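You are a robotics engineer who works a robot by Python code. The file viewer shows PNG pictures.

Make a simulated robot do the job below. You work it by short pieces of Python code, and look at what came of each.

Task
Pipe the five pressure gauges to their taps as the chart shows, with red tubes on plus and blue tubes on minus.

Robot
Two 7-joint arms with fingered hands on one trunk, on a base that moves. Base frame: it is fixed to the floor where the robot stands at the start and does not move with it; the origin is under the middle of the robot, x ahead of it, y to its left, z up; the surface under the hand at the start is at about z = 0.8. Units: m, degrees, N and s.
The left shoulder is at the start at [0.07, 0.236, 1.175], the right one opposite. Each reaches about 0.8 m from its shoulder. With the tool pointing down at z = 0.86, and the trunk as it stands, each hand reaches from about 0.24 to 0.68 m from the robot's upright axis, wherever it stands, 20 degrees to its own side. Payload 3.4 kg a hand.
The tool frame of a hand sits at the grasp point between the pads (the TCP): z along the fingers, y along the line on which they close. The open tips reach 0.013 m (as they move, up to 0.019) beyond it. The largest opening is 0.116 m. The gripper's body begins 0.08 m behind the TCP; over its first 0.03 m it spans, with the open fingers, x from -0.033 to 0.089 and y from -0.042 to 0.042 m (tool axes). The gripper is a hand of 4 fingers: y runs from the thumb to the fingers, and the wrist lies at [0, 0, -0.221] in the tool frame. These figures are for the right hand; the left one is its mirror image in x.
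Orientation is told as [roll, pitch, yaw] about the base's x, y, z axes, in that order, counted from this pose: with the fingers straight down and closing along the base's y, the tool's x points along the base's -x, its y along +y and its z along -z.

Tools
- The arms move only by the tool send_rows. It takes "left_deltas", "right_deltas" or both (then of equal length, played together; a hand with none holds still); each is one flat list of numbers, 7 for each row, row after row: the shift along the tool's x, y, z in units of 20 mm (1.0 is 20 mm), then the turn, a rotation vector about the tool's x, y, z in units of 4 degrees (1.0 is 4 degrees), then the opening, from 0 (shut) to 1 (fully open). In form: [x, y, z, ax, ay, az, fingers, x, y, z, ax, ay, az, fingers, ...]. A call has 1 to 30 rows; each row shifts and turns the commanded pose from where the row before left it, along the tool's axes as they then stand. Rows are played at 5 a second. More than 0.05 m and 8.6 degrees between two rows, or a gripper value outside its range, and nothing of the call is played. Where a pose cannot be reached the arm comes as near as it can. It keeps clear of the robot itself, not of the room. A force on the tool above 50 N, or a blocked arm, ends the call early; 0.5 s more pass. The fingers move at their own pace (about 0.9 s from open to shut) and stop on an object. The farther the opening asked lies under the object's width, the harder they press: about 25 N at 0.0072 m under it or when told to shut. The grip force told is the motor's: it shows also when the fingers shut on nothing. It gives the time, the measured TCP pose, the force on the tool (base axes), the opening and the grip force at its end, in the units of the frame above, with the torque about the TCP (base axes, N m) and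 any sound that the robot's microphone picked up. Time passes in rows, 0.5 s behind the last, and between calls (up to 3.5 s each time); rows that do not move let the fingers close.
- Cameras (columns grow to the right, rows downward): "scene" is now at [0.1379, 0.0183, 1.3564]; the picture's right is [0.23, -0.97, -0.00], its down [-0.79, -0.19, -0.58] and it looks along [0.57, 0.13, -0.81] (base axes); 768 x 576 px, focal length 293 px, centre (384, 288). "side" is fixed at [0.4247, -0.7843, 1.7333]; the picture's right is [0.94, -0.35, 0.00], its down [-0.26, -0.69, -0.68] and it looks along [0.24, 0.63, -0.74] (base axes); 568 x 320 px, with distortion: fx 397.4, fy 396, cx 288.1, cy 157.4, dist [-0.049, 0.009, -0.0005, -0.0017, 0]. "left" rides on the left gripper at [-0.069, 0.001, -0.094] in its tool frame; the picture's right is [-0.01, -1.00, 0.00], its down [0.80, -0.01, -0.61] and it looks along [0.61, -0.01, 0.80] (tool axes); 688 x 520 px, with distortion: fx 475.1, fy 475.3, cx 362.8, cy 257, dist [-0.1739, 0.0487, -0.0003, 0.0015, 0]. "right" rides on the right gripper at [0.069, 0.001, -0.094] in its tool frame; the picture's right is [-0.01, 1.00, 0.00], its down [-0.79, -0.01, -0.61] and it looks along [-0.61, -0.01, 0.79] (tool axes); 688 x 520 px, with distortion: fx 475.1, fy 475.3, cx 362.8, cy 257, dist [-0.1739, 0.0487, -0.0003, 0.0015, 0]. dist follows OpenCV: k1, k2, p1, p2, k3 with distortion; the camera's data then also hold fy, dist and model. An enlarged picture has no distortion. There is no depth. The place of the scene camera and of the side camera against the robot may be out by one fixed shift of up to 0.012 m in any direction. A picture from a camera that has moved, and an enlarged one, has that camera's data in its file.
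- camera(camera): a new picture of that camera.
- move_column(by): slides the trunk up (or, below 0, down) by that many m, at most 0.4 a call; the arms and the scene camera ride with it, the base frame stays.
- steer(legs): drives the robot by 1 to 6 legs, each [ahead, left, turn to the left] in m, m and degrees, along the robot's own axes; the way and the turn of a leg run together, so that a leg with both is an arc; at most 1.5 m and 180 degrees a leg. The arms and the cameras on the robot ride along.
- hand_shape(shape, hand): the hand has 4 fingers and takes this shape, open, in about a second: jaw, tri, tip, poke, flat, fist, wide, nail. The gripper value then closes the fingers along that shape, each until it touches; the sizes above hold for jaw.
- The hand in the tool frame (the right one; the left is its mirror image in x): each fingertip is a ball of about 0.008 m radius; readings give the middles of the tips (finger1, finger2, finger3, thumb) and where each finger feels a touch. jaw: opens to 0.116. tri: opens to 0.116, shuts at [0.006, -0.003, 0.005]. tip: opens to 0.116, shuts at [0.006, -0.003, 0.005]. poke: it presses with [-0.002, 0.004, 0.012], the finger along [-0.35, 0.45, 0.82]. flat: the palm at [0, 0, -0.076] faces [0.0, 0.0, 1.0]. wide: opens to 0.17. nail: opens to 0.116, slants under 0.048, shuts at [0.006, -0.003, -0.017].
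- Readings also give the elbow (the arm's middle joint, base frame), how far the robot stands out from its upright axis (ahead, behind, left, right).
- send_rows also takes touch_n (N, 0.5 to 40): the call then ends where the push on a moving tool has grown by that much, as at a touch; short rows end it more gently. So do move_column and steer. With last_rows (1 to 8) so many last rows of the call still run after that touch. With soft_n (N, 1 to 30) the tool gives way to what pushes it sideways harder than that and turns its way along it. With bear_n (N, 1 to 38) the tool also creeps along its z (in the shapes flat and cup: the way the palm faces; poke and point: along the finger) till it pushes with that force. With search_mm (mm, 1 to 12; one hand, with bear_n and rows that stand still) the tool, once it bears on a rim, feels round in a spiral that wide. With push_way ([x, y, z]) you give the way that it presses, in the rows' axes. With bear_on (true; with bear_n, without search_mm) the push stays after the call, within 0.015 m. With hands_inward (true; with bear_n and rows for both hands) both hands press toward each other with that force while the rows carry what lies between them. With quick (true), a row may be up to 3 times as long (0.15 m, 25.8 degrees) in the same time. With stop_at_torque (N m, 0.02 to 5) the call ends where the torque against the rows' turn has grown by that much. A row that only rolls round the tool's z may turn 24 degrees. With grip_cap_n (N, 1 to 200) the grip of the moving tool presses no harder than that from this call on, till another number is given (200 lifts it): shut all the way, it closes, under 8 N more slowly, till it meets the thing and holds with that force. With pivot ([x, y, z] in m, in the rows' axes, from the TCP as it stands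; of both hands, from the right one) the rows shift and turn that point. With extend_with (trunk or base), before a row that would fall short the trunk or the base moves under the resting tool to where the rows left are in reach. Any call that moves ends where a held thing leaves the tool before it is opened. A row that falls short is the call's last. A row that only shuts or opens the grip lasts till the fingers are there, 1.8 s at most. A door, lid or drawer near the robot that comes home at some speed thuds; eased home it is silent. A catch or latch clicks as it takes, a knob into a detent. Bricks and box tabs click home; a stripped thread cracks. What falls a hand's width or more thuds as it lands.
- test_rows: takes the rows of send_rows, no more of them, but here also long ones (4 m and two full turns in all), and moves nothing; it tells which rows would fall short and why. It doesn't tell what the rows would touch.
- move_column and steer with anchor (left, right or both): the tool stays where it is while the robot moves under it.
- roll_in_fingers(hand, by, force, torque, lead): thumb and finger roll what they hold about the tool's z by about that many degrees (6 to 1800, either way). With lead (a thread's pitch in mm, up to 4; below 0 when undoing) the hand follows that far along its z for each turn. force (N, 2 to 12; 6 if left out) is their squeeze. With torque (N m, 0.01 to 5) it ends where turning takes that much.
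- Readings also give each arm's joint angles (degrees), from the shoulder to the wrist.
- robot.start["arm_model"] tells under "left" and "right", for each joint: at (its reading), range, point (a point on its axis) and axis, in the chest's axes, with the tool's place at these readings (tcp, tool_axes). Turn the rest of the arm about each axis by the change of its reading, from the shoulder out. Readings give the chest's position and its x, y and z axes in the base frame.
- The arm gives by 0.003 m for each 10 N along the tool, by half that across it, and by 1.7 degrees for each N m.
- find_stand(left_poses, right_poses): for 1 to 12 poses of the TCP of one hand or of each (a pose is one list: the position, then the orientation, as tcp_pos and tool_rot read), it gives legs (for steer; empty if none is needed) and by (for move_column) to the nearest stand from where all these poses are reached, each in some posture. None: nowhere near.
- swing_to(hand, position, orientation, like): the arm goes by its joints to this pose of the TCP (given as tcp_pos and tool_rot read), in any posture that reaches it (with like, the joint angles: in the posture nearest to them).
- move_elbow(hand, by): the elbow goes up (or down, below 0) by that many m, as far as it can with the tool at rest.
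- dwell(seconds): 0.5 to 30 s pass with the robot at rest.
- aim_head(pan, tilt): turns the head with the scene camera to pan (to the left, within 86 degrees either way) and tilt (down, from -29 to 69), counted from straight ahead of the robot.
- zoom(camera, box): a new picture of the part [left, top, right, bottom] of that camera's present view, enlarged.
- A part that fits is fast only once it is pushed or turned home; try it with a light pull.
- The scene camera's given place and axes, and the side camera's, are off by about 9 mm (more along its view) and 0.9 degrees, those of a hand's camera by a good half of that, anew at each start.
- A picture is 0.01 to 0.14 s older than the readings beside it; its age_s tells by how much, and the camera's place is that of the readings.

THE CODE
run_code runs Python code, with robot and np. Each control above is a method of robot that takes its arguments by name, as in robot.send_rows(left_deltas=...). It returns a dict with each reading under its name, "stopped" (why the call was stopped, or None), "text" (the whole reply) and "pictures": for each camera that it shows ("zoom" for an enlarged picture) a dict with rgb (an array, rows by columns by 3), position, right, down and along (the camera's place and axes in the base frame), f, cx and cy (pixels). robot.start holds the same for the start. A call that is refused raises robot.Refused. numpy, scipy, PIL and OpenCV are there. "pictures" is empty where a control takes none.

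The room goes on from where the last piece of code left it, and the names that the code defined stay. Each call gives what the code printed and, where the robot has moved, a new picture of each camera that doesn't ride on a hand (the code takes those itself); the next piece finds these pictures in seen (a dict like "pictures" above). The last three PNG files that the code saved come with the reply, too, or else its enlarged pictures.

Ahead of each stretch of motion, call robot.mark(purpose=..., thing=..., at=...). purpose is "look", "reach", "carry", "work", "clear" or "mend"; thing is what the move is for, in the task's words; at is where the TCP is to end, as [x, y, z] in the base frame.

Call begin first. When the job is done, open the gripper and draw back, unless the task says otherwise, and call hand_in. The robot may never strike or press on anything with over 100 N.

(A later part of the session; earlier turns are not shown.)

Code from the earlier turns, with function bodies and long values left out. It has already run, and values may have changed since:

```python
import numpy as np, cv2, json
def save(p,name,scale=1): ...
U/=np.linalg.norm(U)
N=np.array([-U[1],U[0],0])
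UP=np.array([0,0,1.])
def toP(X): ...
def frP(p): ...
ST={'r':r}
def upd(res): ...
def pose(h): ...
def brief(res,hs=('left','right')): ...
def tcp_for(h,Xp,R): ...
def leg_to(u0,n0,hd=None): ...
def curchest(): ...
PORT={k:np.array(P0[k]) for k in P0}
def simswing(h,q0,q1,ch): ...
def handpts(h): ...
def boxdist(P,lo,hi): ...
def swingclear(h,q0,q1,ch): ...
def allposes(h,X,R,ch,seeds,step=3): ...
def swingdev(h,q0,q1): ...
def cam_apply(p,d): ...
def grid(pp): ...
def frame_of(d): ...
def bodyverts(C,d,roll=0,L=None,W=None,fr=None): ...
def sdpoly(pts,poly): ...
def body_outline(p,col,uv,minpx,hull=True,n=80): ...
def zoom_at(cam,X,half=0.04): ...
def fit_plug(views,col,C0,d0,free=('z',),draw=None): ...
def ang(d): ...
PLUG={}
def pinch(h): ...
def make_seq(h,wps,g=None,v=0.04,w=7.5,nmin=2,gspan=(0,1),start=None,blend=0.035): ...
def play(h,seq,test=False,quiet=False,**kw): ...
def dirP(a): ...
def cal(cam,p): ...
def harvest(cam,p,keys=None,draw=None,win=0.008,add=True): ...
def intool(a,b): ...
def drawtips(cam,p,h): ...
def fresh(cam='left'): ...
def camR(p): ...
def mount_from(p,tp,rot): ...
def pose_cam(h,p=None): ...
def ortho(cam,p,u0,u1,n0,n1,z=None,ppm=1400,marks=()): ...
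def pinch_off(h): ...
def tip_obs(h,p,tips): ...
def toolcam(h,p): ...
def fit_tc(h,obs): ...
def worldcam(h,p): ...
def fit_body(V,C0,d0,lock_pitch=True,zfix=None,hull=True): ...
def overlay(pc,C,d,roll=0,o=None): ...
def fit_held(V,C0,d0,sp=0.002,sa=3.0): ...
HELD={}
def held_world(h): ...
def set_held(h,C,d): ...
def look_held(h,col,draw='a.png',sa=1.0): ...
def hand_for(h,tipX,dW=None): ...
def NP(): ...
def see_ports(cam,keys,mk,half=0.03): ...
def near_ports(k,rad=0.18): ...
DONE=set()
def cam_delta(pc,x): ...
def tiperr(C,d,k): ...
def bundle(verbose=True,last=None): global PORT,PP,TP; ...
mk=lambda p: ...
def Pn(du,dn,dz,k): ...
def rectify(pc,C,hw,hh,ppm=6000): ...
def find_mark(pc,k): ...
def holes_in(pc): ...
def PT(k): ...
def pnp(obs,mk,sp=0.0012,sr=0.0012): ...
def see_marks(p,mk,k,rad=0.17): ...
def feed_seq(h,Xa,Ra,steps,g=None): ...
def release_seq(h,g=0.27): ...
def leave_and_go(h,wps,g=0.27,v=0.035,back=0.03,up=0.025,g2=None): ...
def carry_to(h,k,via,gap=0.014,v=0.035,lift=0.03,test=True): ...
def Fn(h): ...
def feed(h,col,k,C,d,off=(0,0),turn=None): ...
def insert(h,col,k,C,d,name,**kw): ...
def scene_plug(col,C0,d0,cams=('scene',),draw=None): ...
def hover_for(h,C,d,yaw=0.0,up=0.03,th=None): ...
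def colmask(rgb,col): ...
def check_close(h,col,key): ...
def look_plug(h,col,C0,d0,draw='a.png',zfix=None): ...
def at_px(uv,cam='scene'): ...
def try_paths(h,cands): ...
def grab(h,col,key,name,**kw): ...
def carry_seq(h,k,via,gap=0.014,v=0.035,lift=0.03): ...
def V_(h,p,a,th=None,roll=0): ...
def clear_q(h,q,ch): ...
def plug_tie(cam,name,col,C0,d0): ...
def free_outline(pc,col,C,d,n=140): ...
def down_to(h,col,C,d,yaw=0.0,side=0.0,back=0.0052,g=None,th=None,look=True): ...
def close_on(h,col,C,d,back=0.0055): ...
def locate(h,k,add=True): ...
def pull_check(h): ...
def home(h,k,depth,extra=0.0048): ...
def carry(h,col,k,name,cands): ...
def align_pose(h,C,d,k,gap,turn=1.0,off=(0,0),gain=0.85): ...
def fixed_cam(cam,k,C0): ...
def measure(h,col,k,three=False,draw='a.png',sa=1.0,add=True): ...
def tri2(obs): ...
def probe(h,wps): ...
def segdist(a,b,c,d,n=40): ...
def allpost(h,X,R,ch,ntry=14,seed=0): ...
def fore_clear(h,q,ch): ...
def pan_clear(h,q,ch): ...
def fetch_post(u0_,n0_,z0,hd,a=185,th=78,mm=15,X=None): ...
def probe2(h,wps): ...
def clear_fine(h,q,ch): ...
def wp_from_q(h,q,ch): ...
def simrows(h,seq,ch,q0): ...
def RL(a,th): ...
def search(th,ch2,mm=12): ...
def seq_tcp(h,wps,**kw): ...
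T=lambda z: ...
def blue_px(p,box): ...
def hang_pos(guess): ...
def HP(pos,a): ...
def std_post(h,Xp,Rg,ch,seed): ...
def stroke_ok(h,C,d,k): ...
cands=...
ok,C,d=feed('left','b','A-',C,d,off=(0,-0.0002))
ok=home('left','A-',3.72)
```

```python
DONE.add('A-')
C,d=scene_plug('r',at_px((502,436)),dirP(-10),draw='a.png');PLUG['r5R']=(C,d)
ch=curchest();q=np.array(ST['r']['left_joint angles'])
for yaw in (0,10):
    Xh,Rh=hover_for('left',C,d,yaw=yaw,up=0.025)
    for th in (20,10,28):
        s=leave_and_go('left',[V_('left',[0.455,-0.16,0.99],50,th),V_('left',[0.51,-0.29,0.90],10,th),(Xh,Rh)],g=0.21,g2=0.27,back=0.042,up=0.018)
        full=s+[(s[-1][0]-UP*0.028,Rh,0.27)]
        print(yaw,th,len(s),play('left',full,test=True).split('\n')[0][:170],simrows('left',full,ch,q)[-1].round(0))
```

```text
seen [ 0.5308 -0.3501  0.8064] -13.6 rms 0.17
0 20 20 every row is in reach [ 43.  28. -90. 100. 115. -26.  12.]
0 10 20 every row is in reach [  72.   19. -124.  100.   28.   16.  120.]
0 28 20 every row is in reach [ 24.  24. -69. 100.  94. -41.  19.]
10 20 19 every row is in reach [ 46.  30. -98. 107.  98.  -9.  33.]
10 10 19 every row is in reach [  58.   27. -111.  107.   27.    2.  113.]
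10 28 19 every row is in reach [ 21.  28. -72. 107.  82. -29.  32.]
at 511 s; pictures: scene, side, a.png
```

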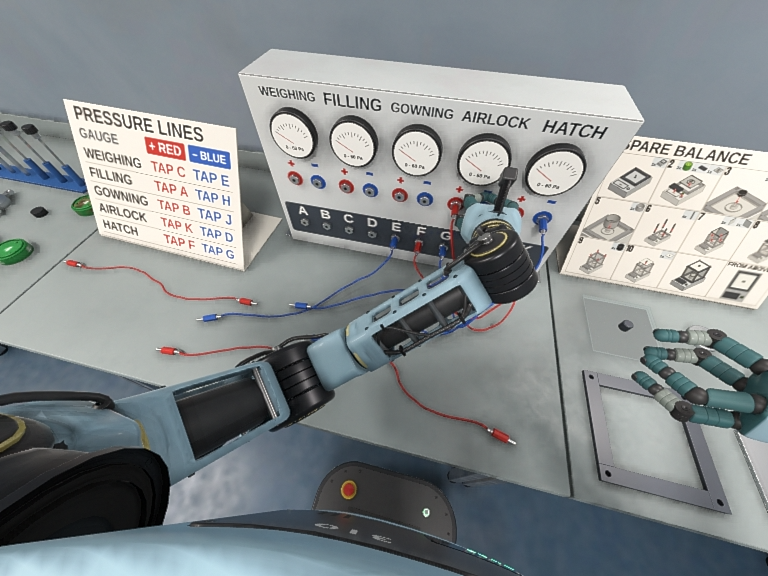

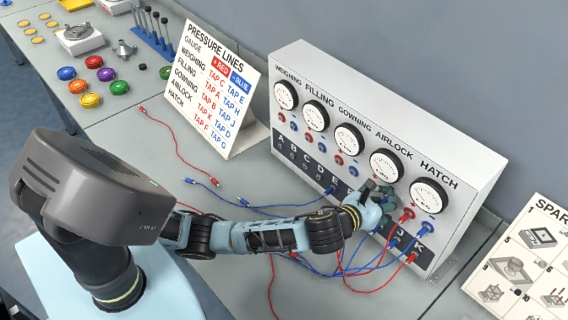

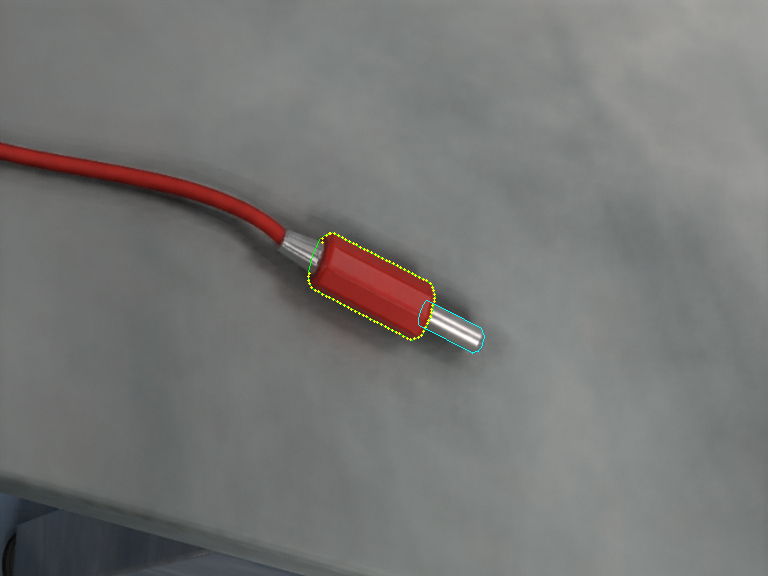

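```python
Xh,Rh=hover_for('left',C,d,yaw=0,up=0.025)
s=leave_and_go('left',[V_('left',[0.455,-0.16,0.99],50,27),V_('left',[0.51,-0.29,0.90],10,27),(Xh,Rh)],g=0.21,g2=0.27,back=0.042,up=0.018)
robot.mark(purpose='reach',thing='red tube for tap B',at=s[-1][0].tolist())
res=play('left',s)
ok=grab('left','r','r5R','red tube for tap B');print(ok)
```

```text
t 516.9 stopped: None
left P [ 0.5253 -0.351   0.851 ] rot [0.5, -70.0, -82.5] F [ 0.   0.9 -0.1] w 0.0306 gf 0.0 q [27.0, 26.2, -70.2, 105.5, 91.8, -40.1, 25.7] elb [ 0.05 -0.43  0.95]
  > left joints allow a turn about the tool's z of: [190.0, -190.0]
   err mm [ 2.4 -2.8 -1. ] deg [ 0.17 -0.04  0.1 ] pinch [ 0.5235 -0.3506  0.8314] rows 20
plug [ 0.5309 -0.3501  0.8061] ang -13.4 roll -0.1 res [0.01]
t 519.4 stopped: stopped in row 9 (left hand): the force on the tool changed by as much as was asked; the commanded pose now lies on the row's line, as far along as the tool got
left P [ 0.5266 -0.3471  0.8269] rot [0.5, -70.0, -82.5] F [ 0.6 -0.4  1.7] w 0.0313 gf 0.0 q [25.2, 24.3, -69.9, 100.5, 94.0, -40.2, 19.9] elb [ 0.05 -0.44  0.94]
  > left_touch: [-, -, [0.0243, -0.0244, 0.0117], -]
  > left joints allow a turn about the tool's z of: [190.0, -190.0]
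  > stopped in row 9 (left hand): the force on the tool changed by as much as was asked; the commanded pose now lies on the row's line, as far along as the tool got
   err mm [-1.   2.1  5.1] deg [ 0.17 -0.04 -0.07] pinch [ 0.5248 -0.3467  0.8073] rows 10
plug [ 0.5303 -0.3488  0.8062] ang -13.4 roll 0.4 res [0.02]
 plug centre from pinch: along 5.8 side -0.8 up -1.1
t 521.4 stopped: None
left P [ 0.5265 -0.3472  0.8269] rot [0.0, -70.0, -82.1] F [ 0.6 -0.3  1.3] w 0.0019 gf 24.4 q [25.2, 24.3, -69.9, 100.5, 94.0, -40.4, 20.1] elb [ 0.05 -0.44  0.94]
  > left_touch: [-, [0.0187, 0.0034, 0.0053], [0.0192, -0.0109, 0.005], -]
  > left joints allow a turn about the tool's z of: [190.0, -190.0]
   err mm [-0.1 -0.1  0. ] deg [-0.17  0.04 -0.07] pinch [ 0.5247 -0.3468  0.8073] rows 2
[[-0.0184, 0.0057, 0.0042], [0.0193, 0.0071, 0.0034], [0.0196, -0.0148, 0.0042], [-0.019, -0.0033, 0.0035]]
held tool [ 0.0168 -0.0032  0.0114] [-0.341  0.013  0.94 ] world [ 0.5305 -0.3515  0.8072] ang -12.8 pitch -0.1 roll 3.2 [0.03]
True
at 521 s; pictures: scene, side, a.png, b.png, c.png
```

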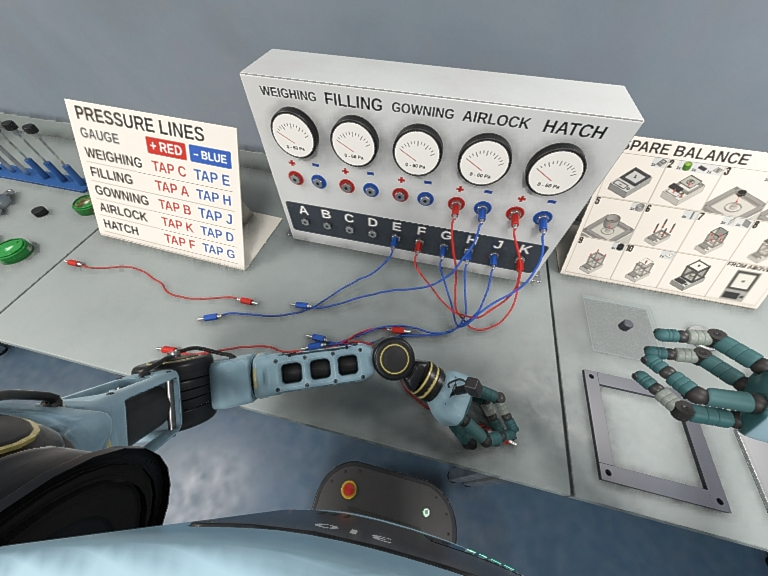

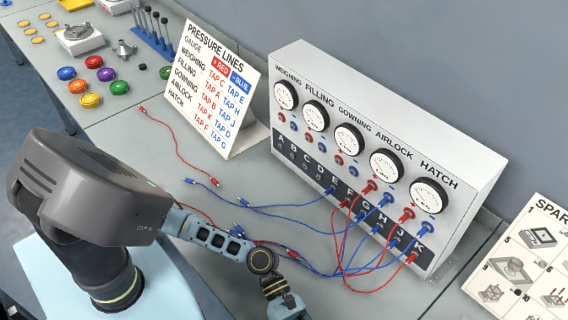

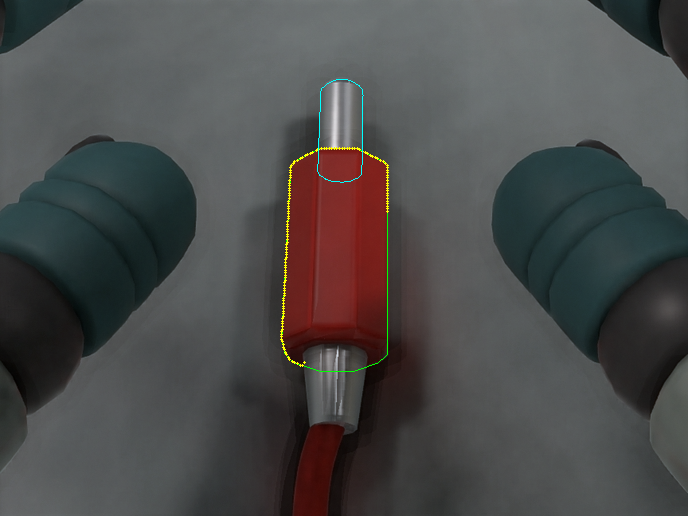

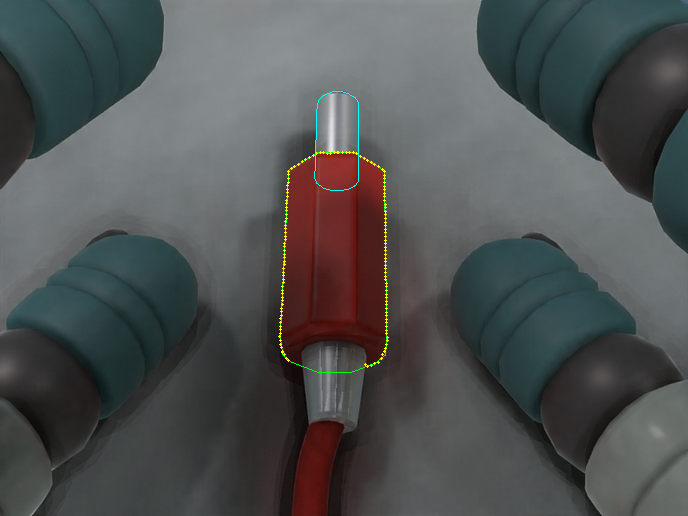

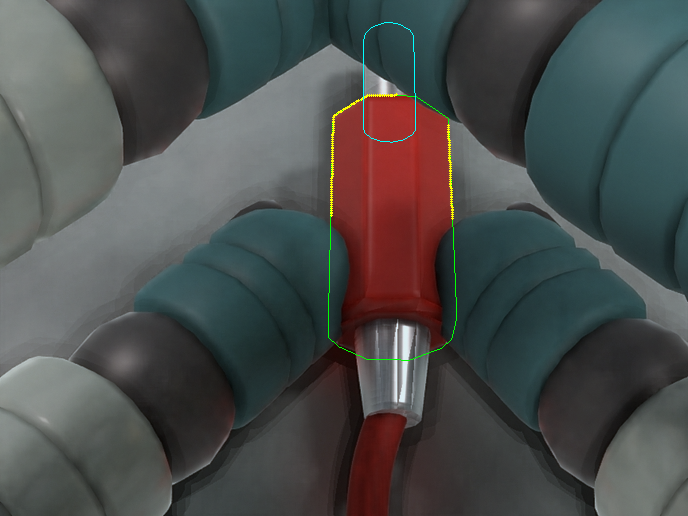

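```python
Ct,dt=HELD['left'];HELD['left']=(np.array([Ct[0],-0.001,Ct[2]]),dt)
cands=[carry_seq('left','G+',[V_('left',[0.45,-0.30,0.90],5,t1),V_('left',[0.33,-0.21,0.975],40,t1),V_('left',[0.275,-0.115,0.995],76,t2)]) for t1,t2 in ((20,20),(27,22),(12,16))]
ch=curchest();q=np.array(ST['r']['left_joint angles']);good=[]
for s in cands:
    Xe,Re=s[-1][0],s[-1][1];full=s+[(Xe+NP()*x,Re,0) for x in (0.015,0.032)];t=play('left',full,test=True).split('\n')[0]
    print(len(s),t[:160],simrows('left',full,ch,q)[-1].round(0))
    if t.startswith('every'): good.append(s)
if good: C,d=carry('left','r','G+','red tube to GOWNING plus port',good)
```

```text
18 every row is in reach [ 23.  14. -34. 114. -16. -69. 129.]
18 every row is in reach [ 30.  22. -42. 114. -13. -71. 139.]
18 every row is in reach [ 15.  -1. -24. 114. -22. -64. 113.]
path 0 18 rows
t 525.7 stopped: None
left P [ 0.2706 -0.0556  1.0089] rot [0.2, -69.8, 21.3] F [-0.2  0.1  0.1] w 0.0019 gf 25.1 q [17.6, 13.6, -33.7, 122.4, -19.4, -72.1, 127.4] elb [ 0.09 -0.45  0.92]
  > left_touch: [-, [0.019, 0.003, 0.0041], [0.0185, -0.0096, 0.0051], -]
  > left joints allow a turn about the tool's z of: [360.0, -60.0]
   err mm [-0.2 -0.9  0. ] deg [-0.28  0.07 -0.13] pinch [ 0.2706 -0.0575  0.9893] rows 18
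[[-0.0184, 0.0057, 0.0042], [0.0193, 0.0071, 0.0034], [0.0196, -0.0148, 0.0042], [-0.019, -0.0033, 0.0035]]
 hand pnp [ 0.02 -0.03 -0.1 ] [ 0.2  -1.24  0.36] {'F+': 0.05, 'F-': 0.03, 'G-': 0.05, 'mF-': 0.08, 'mG+': 0.02, 'mG-': 0.05}
 hand view: tip [  1.88 -13.26   0.07] [-0.64 -0.24] roll 1.2 [0.01]
 held [ 0.0168 -0.0033  0.0119] [-0.341  0.015  0.94 ]
at 526 s; pictures: scene, side, a.png, b.png
```

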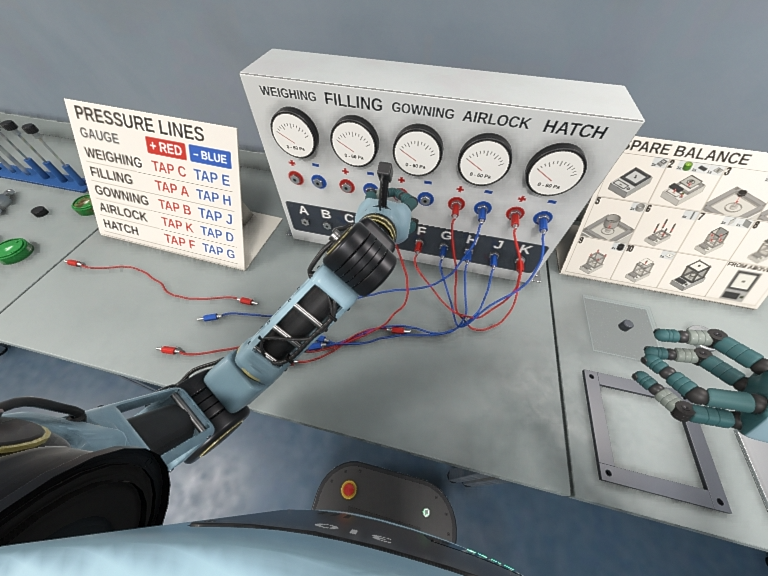

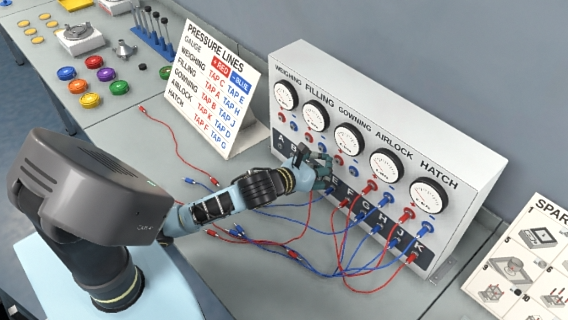

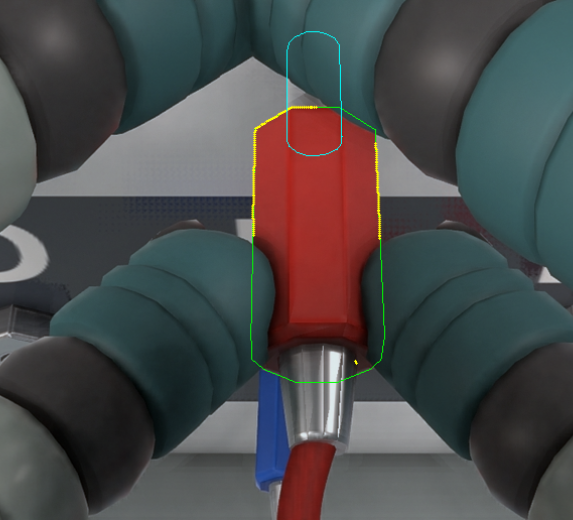

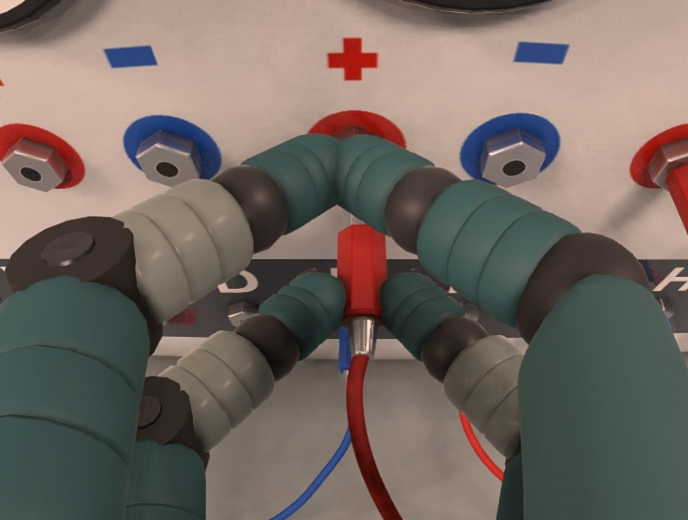

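```python
if stroke_ok('left',C,d,'G+'):
    ok,C,d=insert('left','r','G+',C,d,'red tube into GOWNING plus port');print(ok)
```

```text
every row is in reach
t 527.6 stopped: None
left P [ 0.2692 -0.0381  1.0088] rot [0.5, -69.8, 21.3] F [-0.2 -2.4 -0.6] w 0.0019 gf 25.3 q [20.1, 13.5, -33.3, 118.8, -17.9, -70.7, 127.6] elb [ 0.09 -0.44  0.93]
  > left_touch: [-, [0.0189, 0.0027, 0.004], [0.0198, -0.0098, 0.0043], -]
  > left joints allow a turn about the tool's z of: [360.0, -60.0]
   err mm [ 0.3  0.1 -0. ] deg [0.   0.1  0.28] pinch [ 0.2692 -0.0399  0.9892] rows 8
 hand pnp [0.   0.03 0.04] [0.36 0.24 0.27] {'F+': 0.02, 'mF-': 0.06, 'mG+': 0.11, 'mG-': 0.08}
 hand view: tip [ 0.06  2.94 -0.74] [-1.94  0.12] roll 1.4 [0.02]
 held [ 0.0169 -0.0031  0.0119] [-0.347  0.036  0.937]
t 529.4 stopped: None
left P [ 0.2689 -0.0278  1.0104] rot [0.5, -69.4, 21.2] F [ -2.6 -10.    0.4] w 0.0024 gf 24.9 q [22.0, 12.5, -32.6, 115.9, -16.6, -70.0, 126.9] elb [ 0.1  -0.43  0.93]
  > left_touch: [-, [0.0194, 0.0032, 0.0039], [0.019, -0.0103, 0.0043], -]
  > left joints allow a turn about the tool's z of: [360.0, -60.0]
  > heard: snap
   err mm [-0.1 -5.1  1.6] deg [-0.4  0.  -0.1] pinch [ 0.2689 -0.0298  0.9909] rows 7
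t 530.3 stopped: None
left P [ 0.2674 -0.0305  1.0089] rot [0.5, -69.9, 21.3] F [-1.8  3.9  1.9] w 0.0021 gf 24.6 q [21.0, 12.8, -32.7, 117.0, -17.6, -69.7, 127.1] elb [ 0.1  -0.44  0.93]
  > left_touch: [-, [0.0185, 0.0032, 0.0041], [0.0189, -0.0095, 0.0037], -]
  > left joints allow a turn about the tool's z of: [360.0, -60.0]
   err mm [-1.6  6.2 -1.5] deg [ 0.5 -0.   0.1] pinch [ 0.2674 -0.0323  0.9893] rows 4
 pull 3.9 N, moved -2.6 mm
True
at 530 s; pictures: scene, side, a.png, c.png
```

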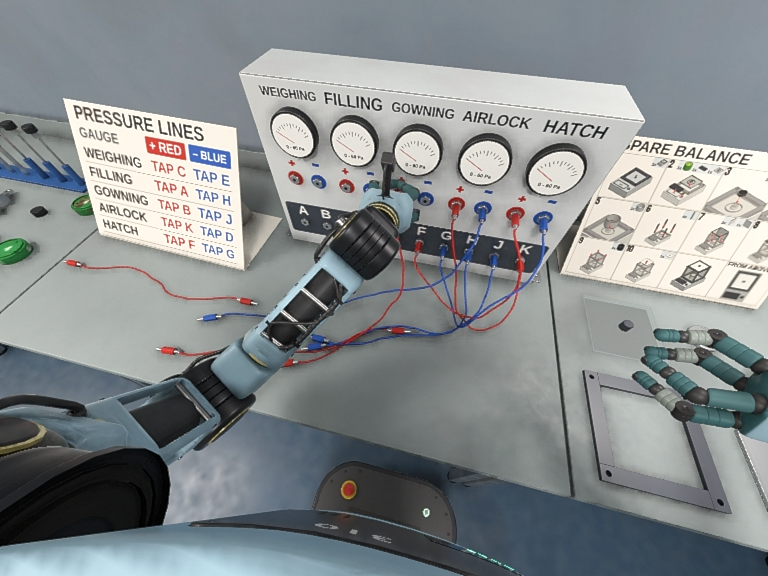

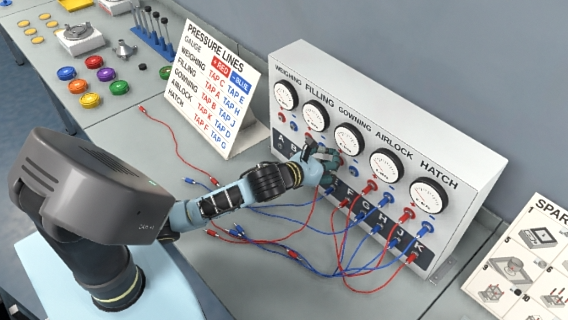

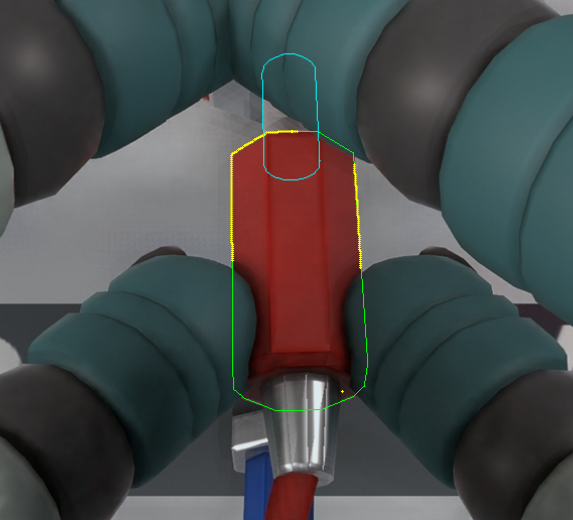

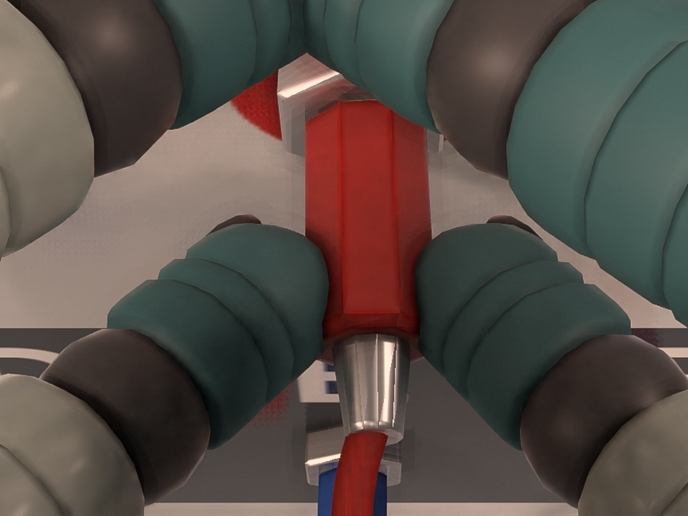

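```python
DONE.add('G+')
c1=[leave_and_go('left',[V_('left',[0.235,-0.15,1.01],62,th),V_('left',[0.17,-0.24,0.98],18,22)],g=0.25,g2=0.27,back=0.042,up=0.018) for th in (24,15)]
s=try_paths('left',c1)
robot.mark(purpose='clear',thing='red tube in GOWNING plus port',at=s[-1][0].tolist())
res=play('left',s)
save(robot.camera(camera='left')['pictures']['left'],'c.png')
ps=robot.camera(camera='scene')['pictures']['scene'];save(ortho('scene',ps,-0.55,0.65,-0.45,0.0,ppm=1000),'b.png')
save(zoom_at('side',frP([0.16,-0.22,0.803]),0.13),'a.png')
```

```text
path 0 15 rows
t 536.2 stopped: None
left P [ 0.1757 -0.24    0.9981] rot [0.1, -68.1, -50.5] F [-0.2  0.3  0.4] w 0.0307 gf 0.0 q [-24.6, 53.8, 22.8, 126.2, 116.8, -64.7, 28.1] elb [-0.08 -0.6   1.02]
  > left joints allow a turn about the tool's z of: [200.0, -160.0]
   err mm [ 3.3 -0.7 -1.4] deg [ 0.07 -0.08  0.17] pinch [ 0.1734 -0.2407  0.9786] rows 15
at 536 s; pictures: scene, side, c.png, b.png, a.png
```

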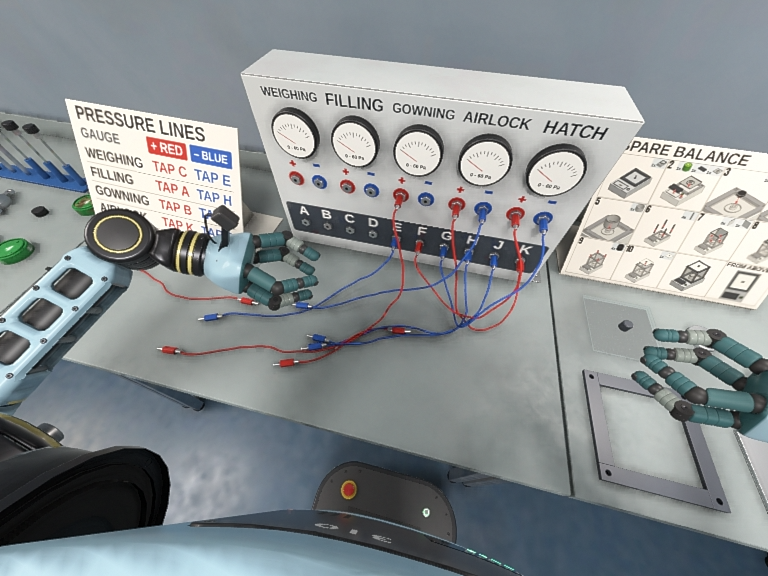

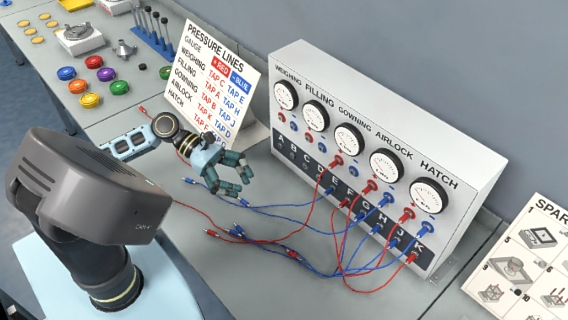

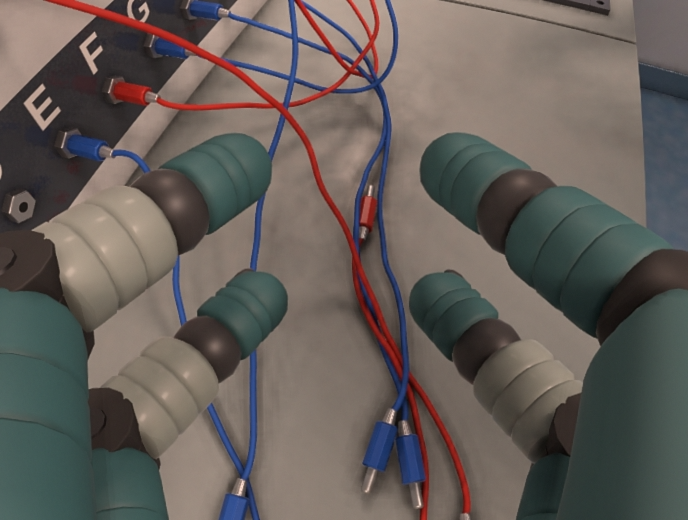

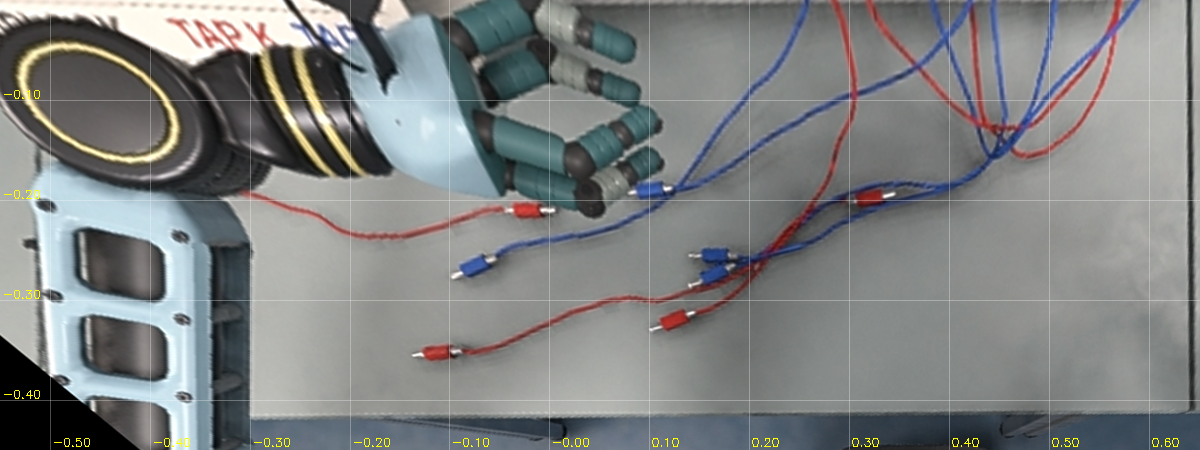

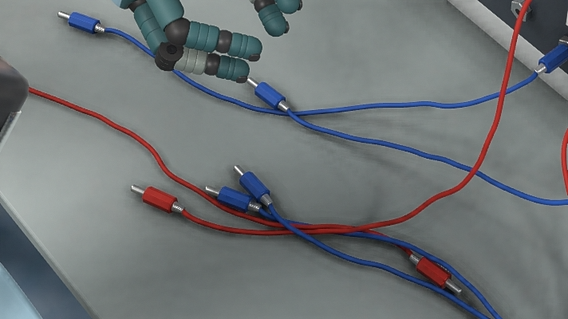

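```python
ch=curchest();cu=toP(ch[0]);qr=np.array(ST['r']['right_joint angles'])
HELD['right']=(np.array([-0.0168,0.0003,0.0085]),np.array([0.342,0,0.94]))
def virt(u0s,plug,a,k,mid):
    sh=cu[0]-u0s;dn=cu[1]+0.612
    Xe,Re=hand_for('right',PORT[k]+NP()*0.0135);Xe=Xe+U*sh+N*dn
    P=[plug[0]+sh,plug[1]+dn]
    w=[V_('right',[P[0]+0.08,P[1],0.86],a-10),V_('right',[P[0],P[1],0.806],a),V_('right',[P[0],P[1],0.84],a)]+[V_('right',[m[0]+sh,m[1]+dn,m[2]],m[3],m[4]) for m in mid]+[(Xe-NP()*0.06,Re),(Xe,Re)]
    s=make_seq('right',w,v=0.065,w=13,blend=0);t=play('right',s[-30:] if len(s)<=30 else s[1::2],test=True).split('\n')[0]
    print(u0s,plug,k,len(s),t[:170],simrows('right',s,ch,qr)[-1].round(0))
for u0s in (0.08,0.11):
    virt(u0s,(-0.115,-0.352),185,'C',[(0.08,-0.2,0.88,125,24)])
    virt(u0s,(-0.15,-0.215),182,'A',[(0.0,-0.17,0.88,130,24)])
    virt(u0s,(-0.075,-0.263),200,'W-',[(0.06,-0.19,0.96,135,24)])
```

```text
0.08 (-0.115, -0.352) C 18 right hand would fall short: row 16 (row 16: the arm would meet the robot's body; short by 0.026 m and 6.0 degrees; another posture of the arm reaches the last pose; with [ -6. -44.   2. 104. -19. -25.  64.]
0.08 (-0.15, -0.215) A 18 right hand would fall short: row 16 (row 16: the arm would meet the robot's body; short by 0.022 m and 8.0 degrees; another posture of the arm reaches the last pose; with [ -6. -56.  -1.  88. -64. -14.  99.]
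0.08 (-0.075, -0.263) W- 19 every row is in reach [  7. -25. -24. 108. -41. -56. 105.]
0.11 (-0.115, -0.352) C 19 right hand would fall short: row 17 (row 17: the arm would meet the robot's body; short by 0.047 m and 12.0 degrees; another posture of the arm reaches the last pose; wit [ -7. -49.   1. 100. -25. -21.  65.]
0.11 (-0.15, -0.215) A 19 right hand would fall short: row 16 (row 16: the arm would meet the robot's body; short by 0.008 m and 3.0 degrees; another posture of the arm reaches the last pose; with [ -4. -63.   6.  82. -93.  -9. 120.]
0.11 (-0.075, -0.263) W- 19 every row is in reach [  7. -29. -26. 104. -47. -54. 109.]
at 536 s; pictures: scene, side
```

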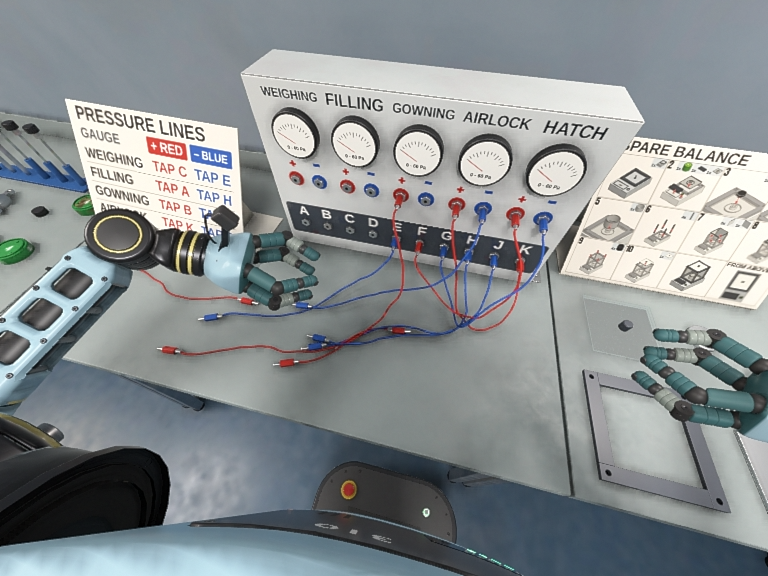

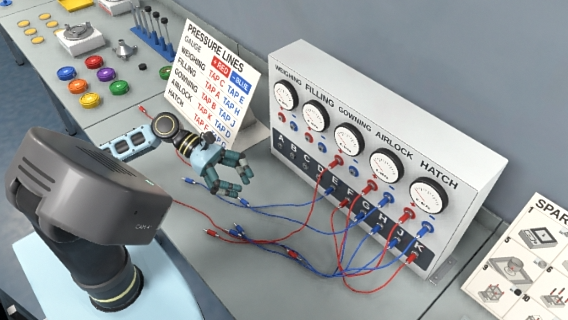

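```python
robot.mark(purpose='reach',thing='free end of the AIRLOCK minus tube, for tap D',at=(pose('right')[0]-U*0.296).tolist())
res=upd(robot.steer(legs=[leg_to(0.085,-0.612)]));brief(res);print(toP(res['chest position']),res['robot x, y, heading'])
pr=worldcam('right',robot.camera(camera='right')['pictures']['right']);save(pr,'c.png')
pz=zoom_at('scene',frP([0.13,-0.22,0.803]),0.09);save(ortho('scene',pz,0.0,0.28,-0.34,-0.13,ppm=3600),'a.png')
```

```text
t 538.8 stopped: None
left P [-0.1184 -0.2305  0.9987] rot [-0.2, -68.1, -50.7] F [-0.8  0.7 -0.1] w 0.0307 gf 0.1 q [-24.5, 53.8, 22.7, 126.1, 116.8, -64.7, 28.1] elb [-0.38 -0.58  1.02]
right P [ 0.3662 -0.2482  1.0017] rot [-0.6, 69.9, -99.0] F [-0.7 -0.2  0.1] w 0.0303 gf 0.0 q [-25.4, 28.6, 42.8, 126.9, 107.4, -84.3, 32.0] elb [ 0.47 -0.62  0.95]
[ 0.08584346 -0.6134517   1.1755    ] [0.1437, -0.2457, 21.7]
at 539 s; pictures: scene, side, c.png, a.png
```

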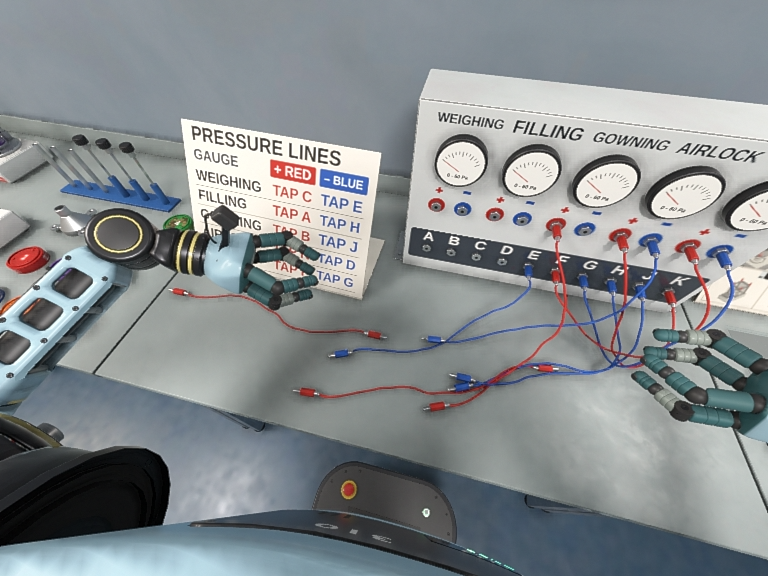

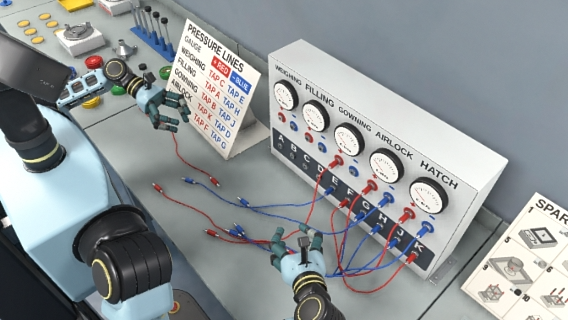

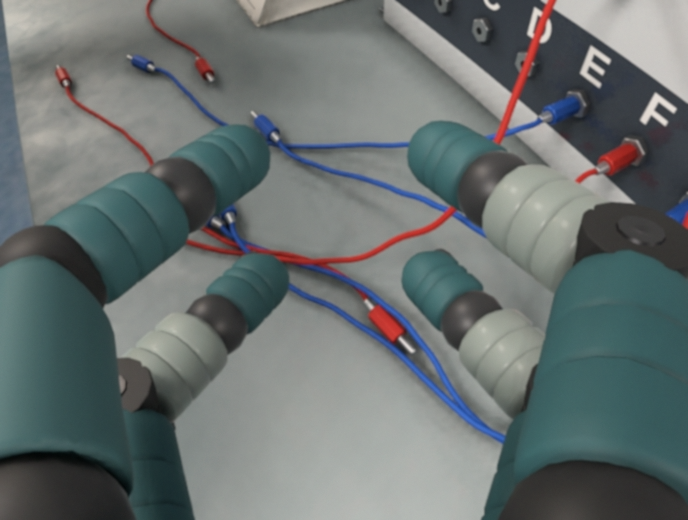

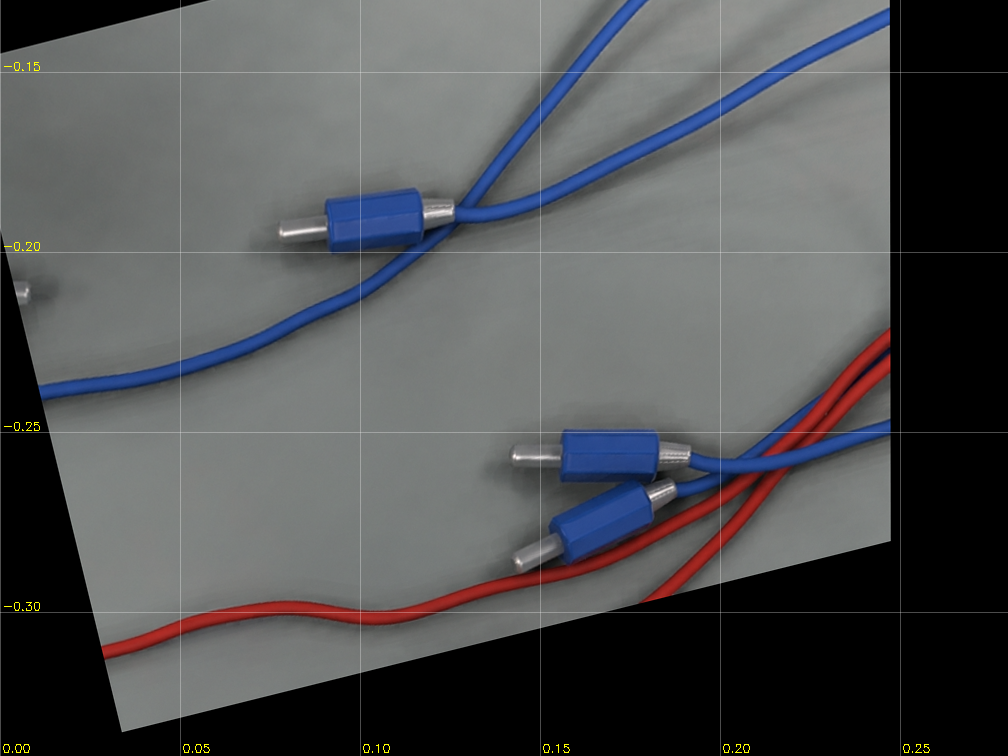

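```python
C,d=scene_plug('b',frP([0.104,-0.191,0.8064]),dirP(187));PLUG['b2L']=(C,d)
Xh,Rh=hover_for('right',C,d,yaw=-6,up=0.025)
s=try_paths('right',[make_seq('right',[V_('right',[0.2,-0.215,0.885],172),(Xh,Rh)],g=0.27,v=0.035)])
robot.mark(purpose='reach',thing='free end of the AIRLOCK minus tube, for tap D',at=tcp_for('right',C-d*0.006,Rh).tolist())
res=play('right',s)
C,d=down_to('right','b',C,d,yaw=-6,side=0.002);PLUG['b2L']=(C,d);print(ST['r']['right_fingertips'])
save(robot.camera(camera='right')['pictures']['right'],'c.png')
```

```text
seen [ 0.104  -0.1931  0.8064] -174.3 rms 0.51
path 0 10 rows
t 541.3 stopped: None
right P [ 0.111  -0.1935  0.8509] rot [0.1, 70.1, -68.7] F [-0.2  0.6 -0.3] w 0.0303 gf 0.0 q [5.6, 18.6, -15.6, 97.0, 86.9, -75.9, 12.9] elb [ 0.4  -0.49  0.92]
  > right joints allow a turn about the tool's z of: [160.0, -180.0]
   err mm [-1.1 -1.4 -1.1] deg [0.03 0.1  0.07] pinch [ 0.1127 -0.1935  0.8313] rows 10
plug [ 0.1027 -0.1919  0.8056] ang -172.9 roll 3.3 res [0.02]
t 544.1 stopped: stopped in row 10 (right hand): the force on the tool changed by as much as was asked; the commanded pose now lies on the row's line, as far along as the tool got
right P [ 0.107  -0.1921  0.8261] rot [0.0, 70.0, -67.6] F [-0.6  0.7  3. ] w 0.0305 gf 0.1 q [7.0, 17.2, -16.9, 90.9, 87.3, -76.1, 8.0] elb [ 0.39 -0.48  0.92]
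  > right_touch: [-, [-0.0239, 0.0251, 0.0136], [-0.0242, -0.0249, 0.0091], -]
  > right joints allow a turn about the tool's z of: [160.0, -180.0]
  > stopped in row 10 (right hand): the force on the tool changed by as much as was asked; the commanded pose now lies on the row's line, as far along as the tool got
   err mm [0.8 1.2 4.5] deg [ 0.   -0.   -0.14] pinch [ 0.1088 -0.192   0.8065] rows 10
plug [ 0.103  -0.1926  0.8052] ang -172.9 roll 4.3 res [0.03]
 plug centre from pinch: along 5.9 side -0.1 up -1.3
[[0.0191, 0.0224, 0.0049], [-0.0191, 0.0225, 0.0046], [-0.0185, -0.0245, 0.0049], [0.0183, -0.0232, 0.0052]]
at 544 s; pictures: scene, side, a.png, b.png, c.png
```

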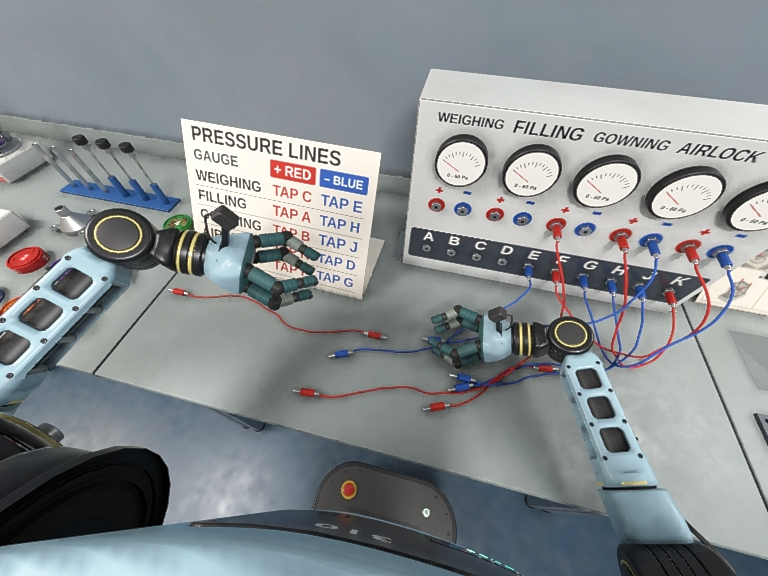

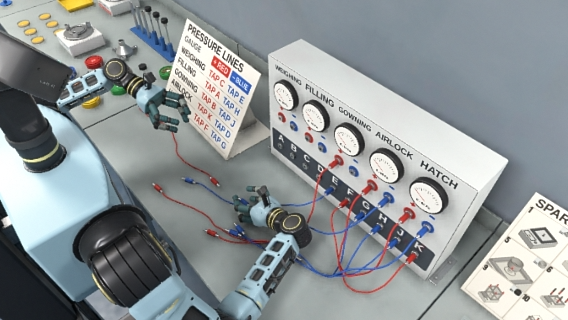

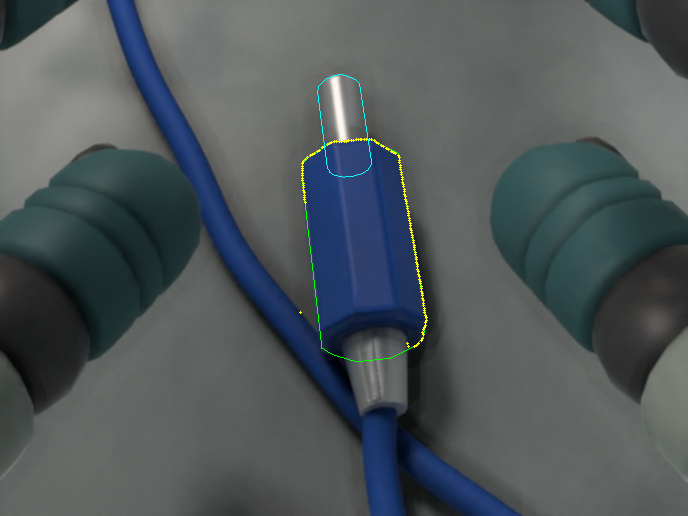

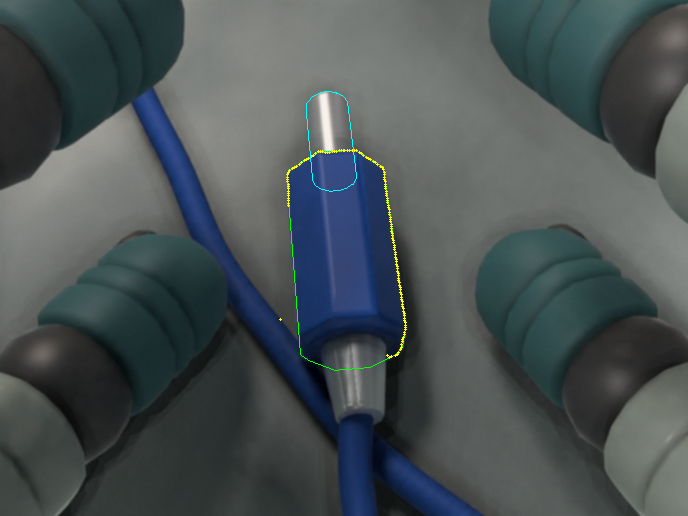

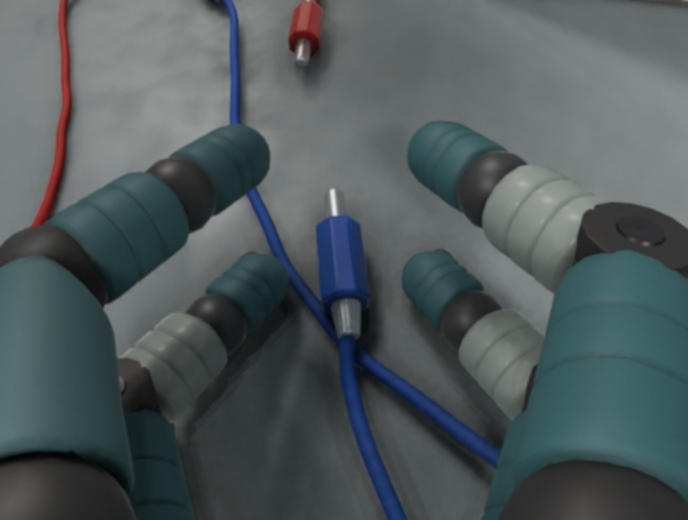

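```python
X,R=pinch('right');p=tcp_for('right',X+UP*0.0004,R)
res=play('right',[(p,R,0.16),(p,R,0.0)]);print(res['right_fingertips'])
HELD['right']=(np.array([-0.0168,0.0003,0.0085]),d@R);look_held('right','b',draw='c.png')
save(zoom_at('scene',C,0.035),'a.png');save(zoom_at('side',C,0.04),'b.png')
```

```text
t 550.0 stopped: None
right P [ 0.1071 -0.1922  0.8264] rot [-0.2, 70.1, -67.7] F [0.3 0.5 1.8] w 0.0123 gf 25.3 q [6.9, 17.3, -16.9, 91.1, 87.2, -76.1, 8.2] elb [ 0.4  -0.48  0.92]
  > right_touch: [-, [-0.0191, 0.0061, 0.003], [-0.0182, -0.0071, 0.0028], -]
  > right joints allow a turn about the tool's z of: [160.0, -180.0]
   err mm [ 0.1 -0.1 -0.1] deg [-0.07  0.1   0.09] pinch [ 0.1089 -0.1922  0.8068] rows 2
[[0.0191, 0.0027, 0.0006], [-0.0192, 0.0108, 0.0034], [-0.019, -0.0114, 0.0032], [0.0189, -0.0072, 0.0007]]
held tool [-0.0116 -0.0007  0.0066] [ 0.34  -0.145  0.929] world [ 0.1049 -0.1929  0.8133] ang -170.6 pitch 0.2 roll 17.5 [0.13]
at 551 s; pictures: scene, side, c.png, a.png, b.png
```

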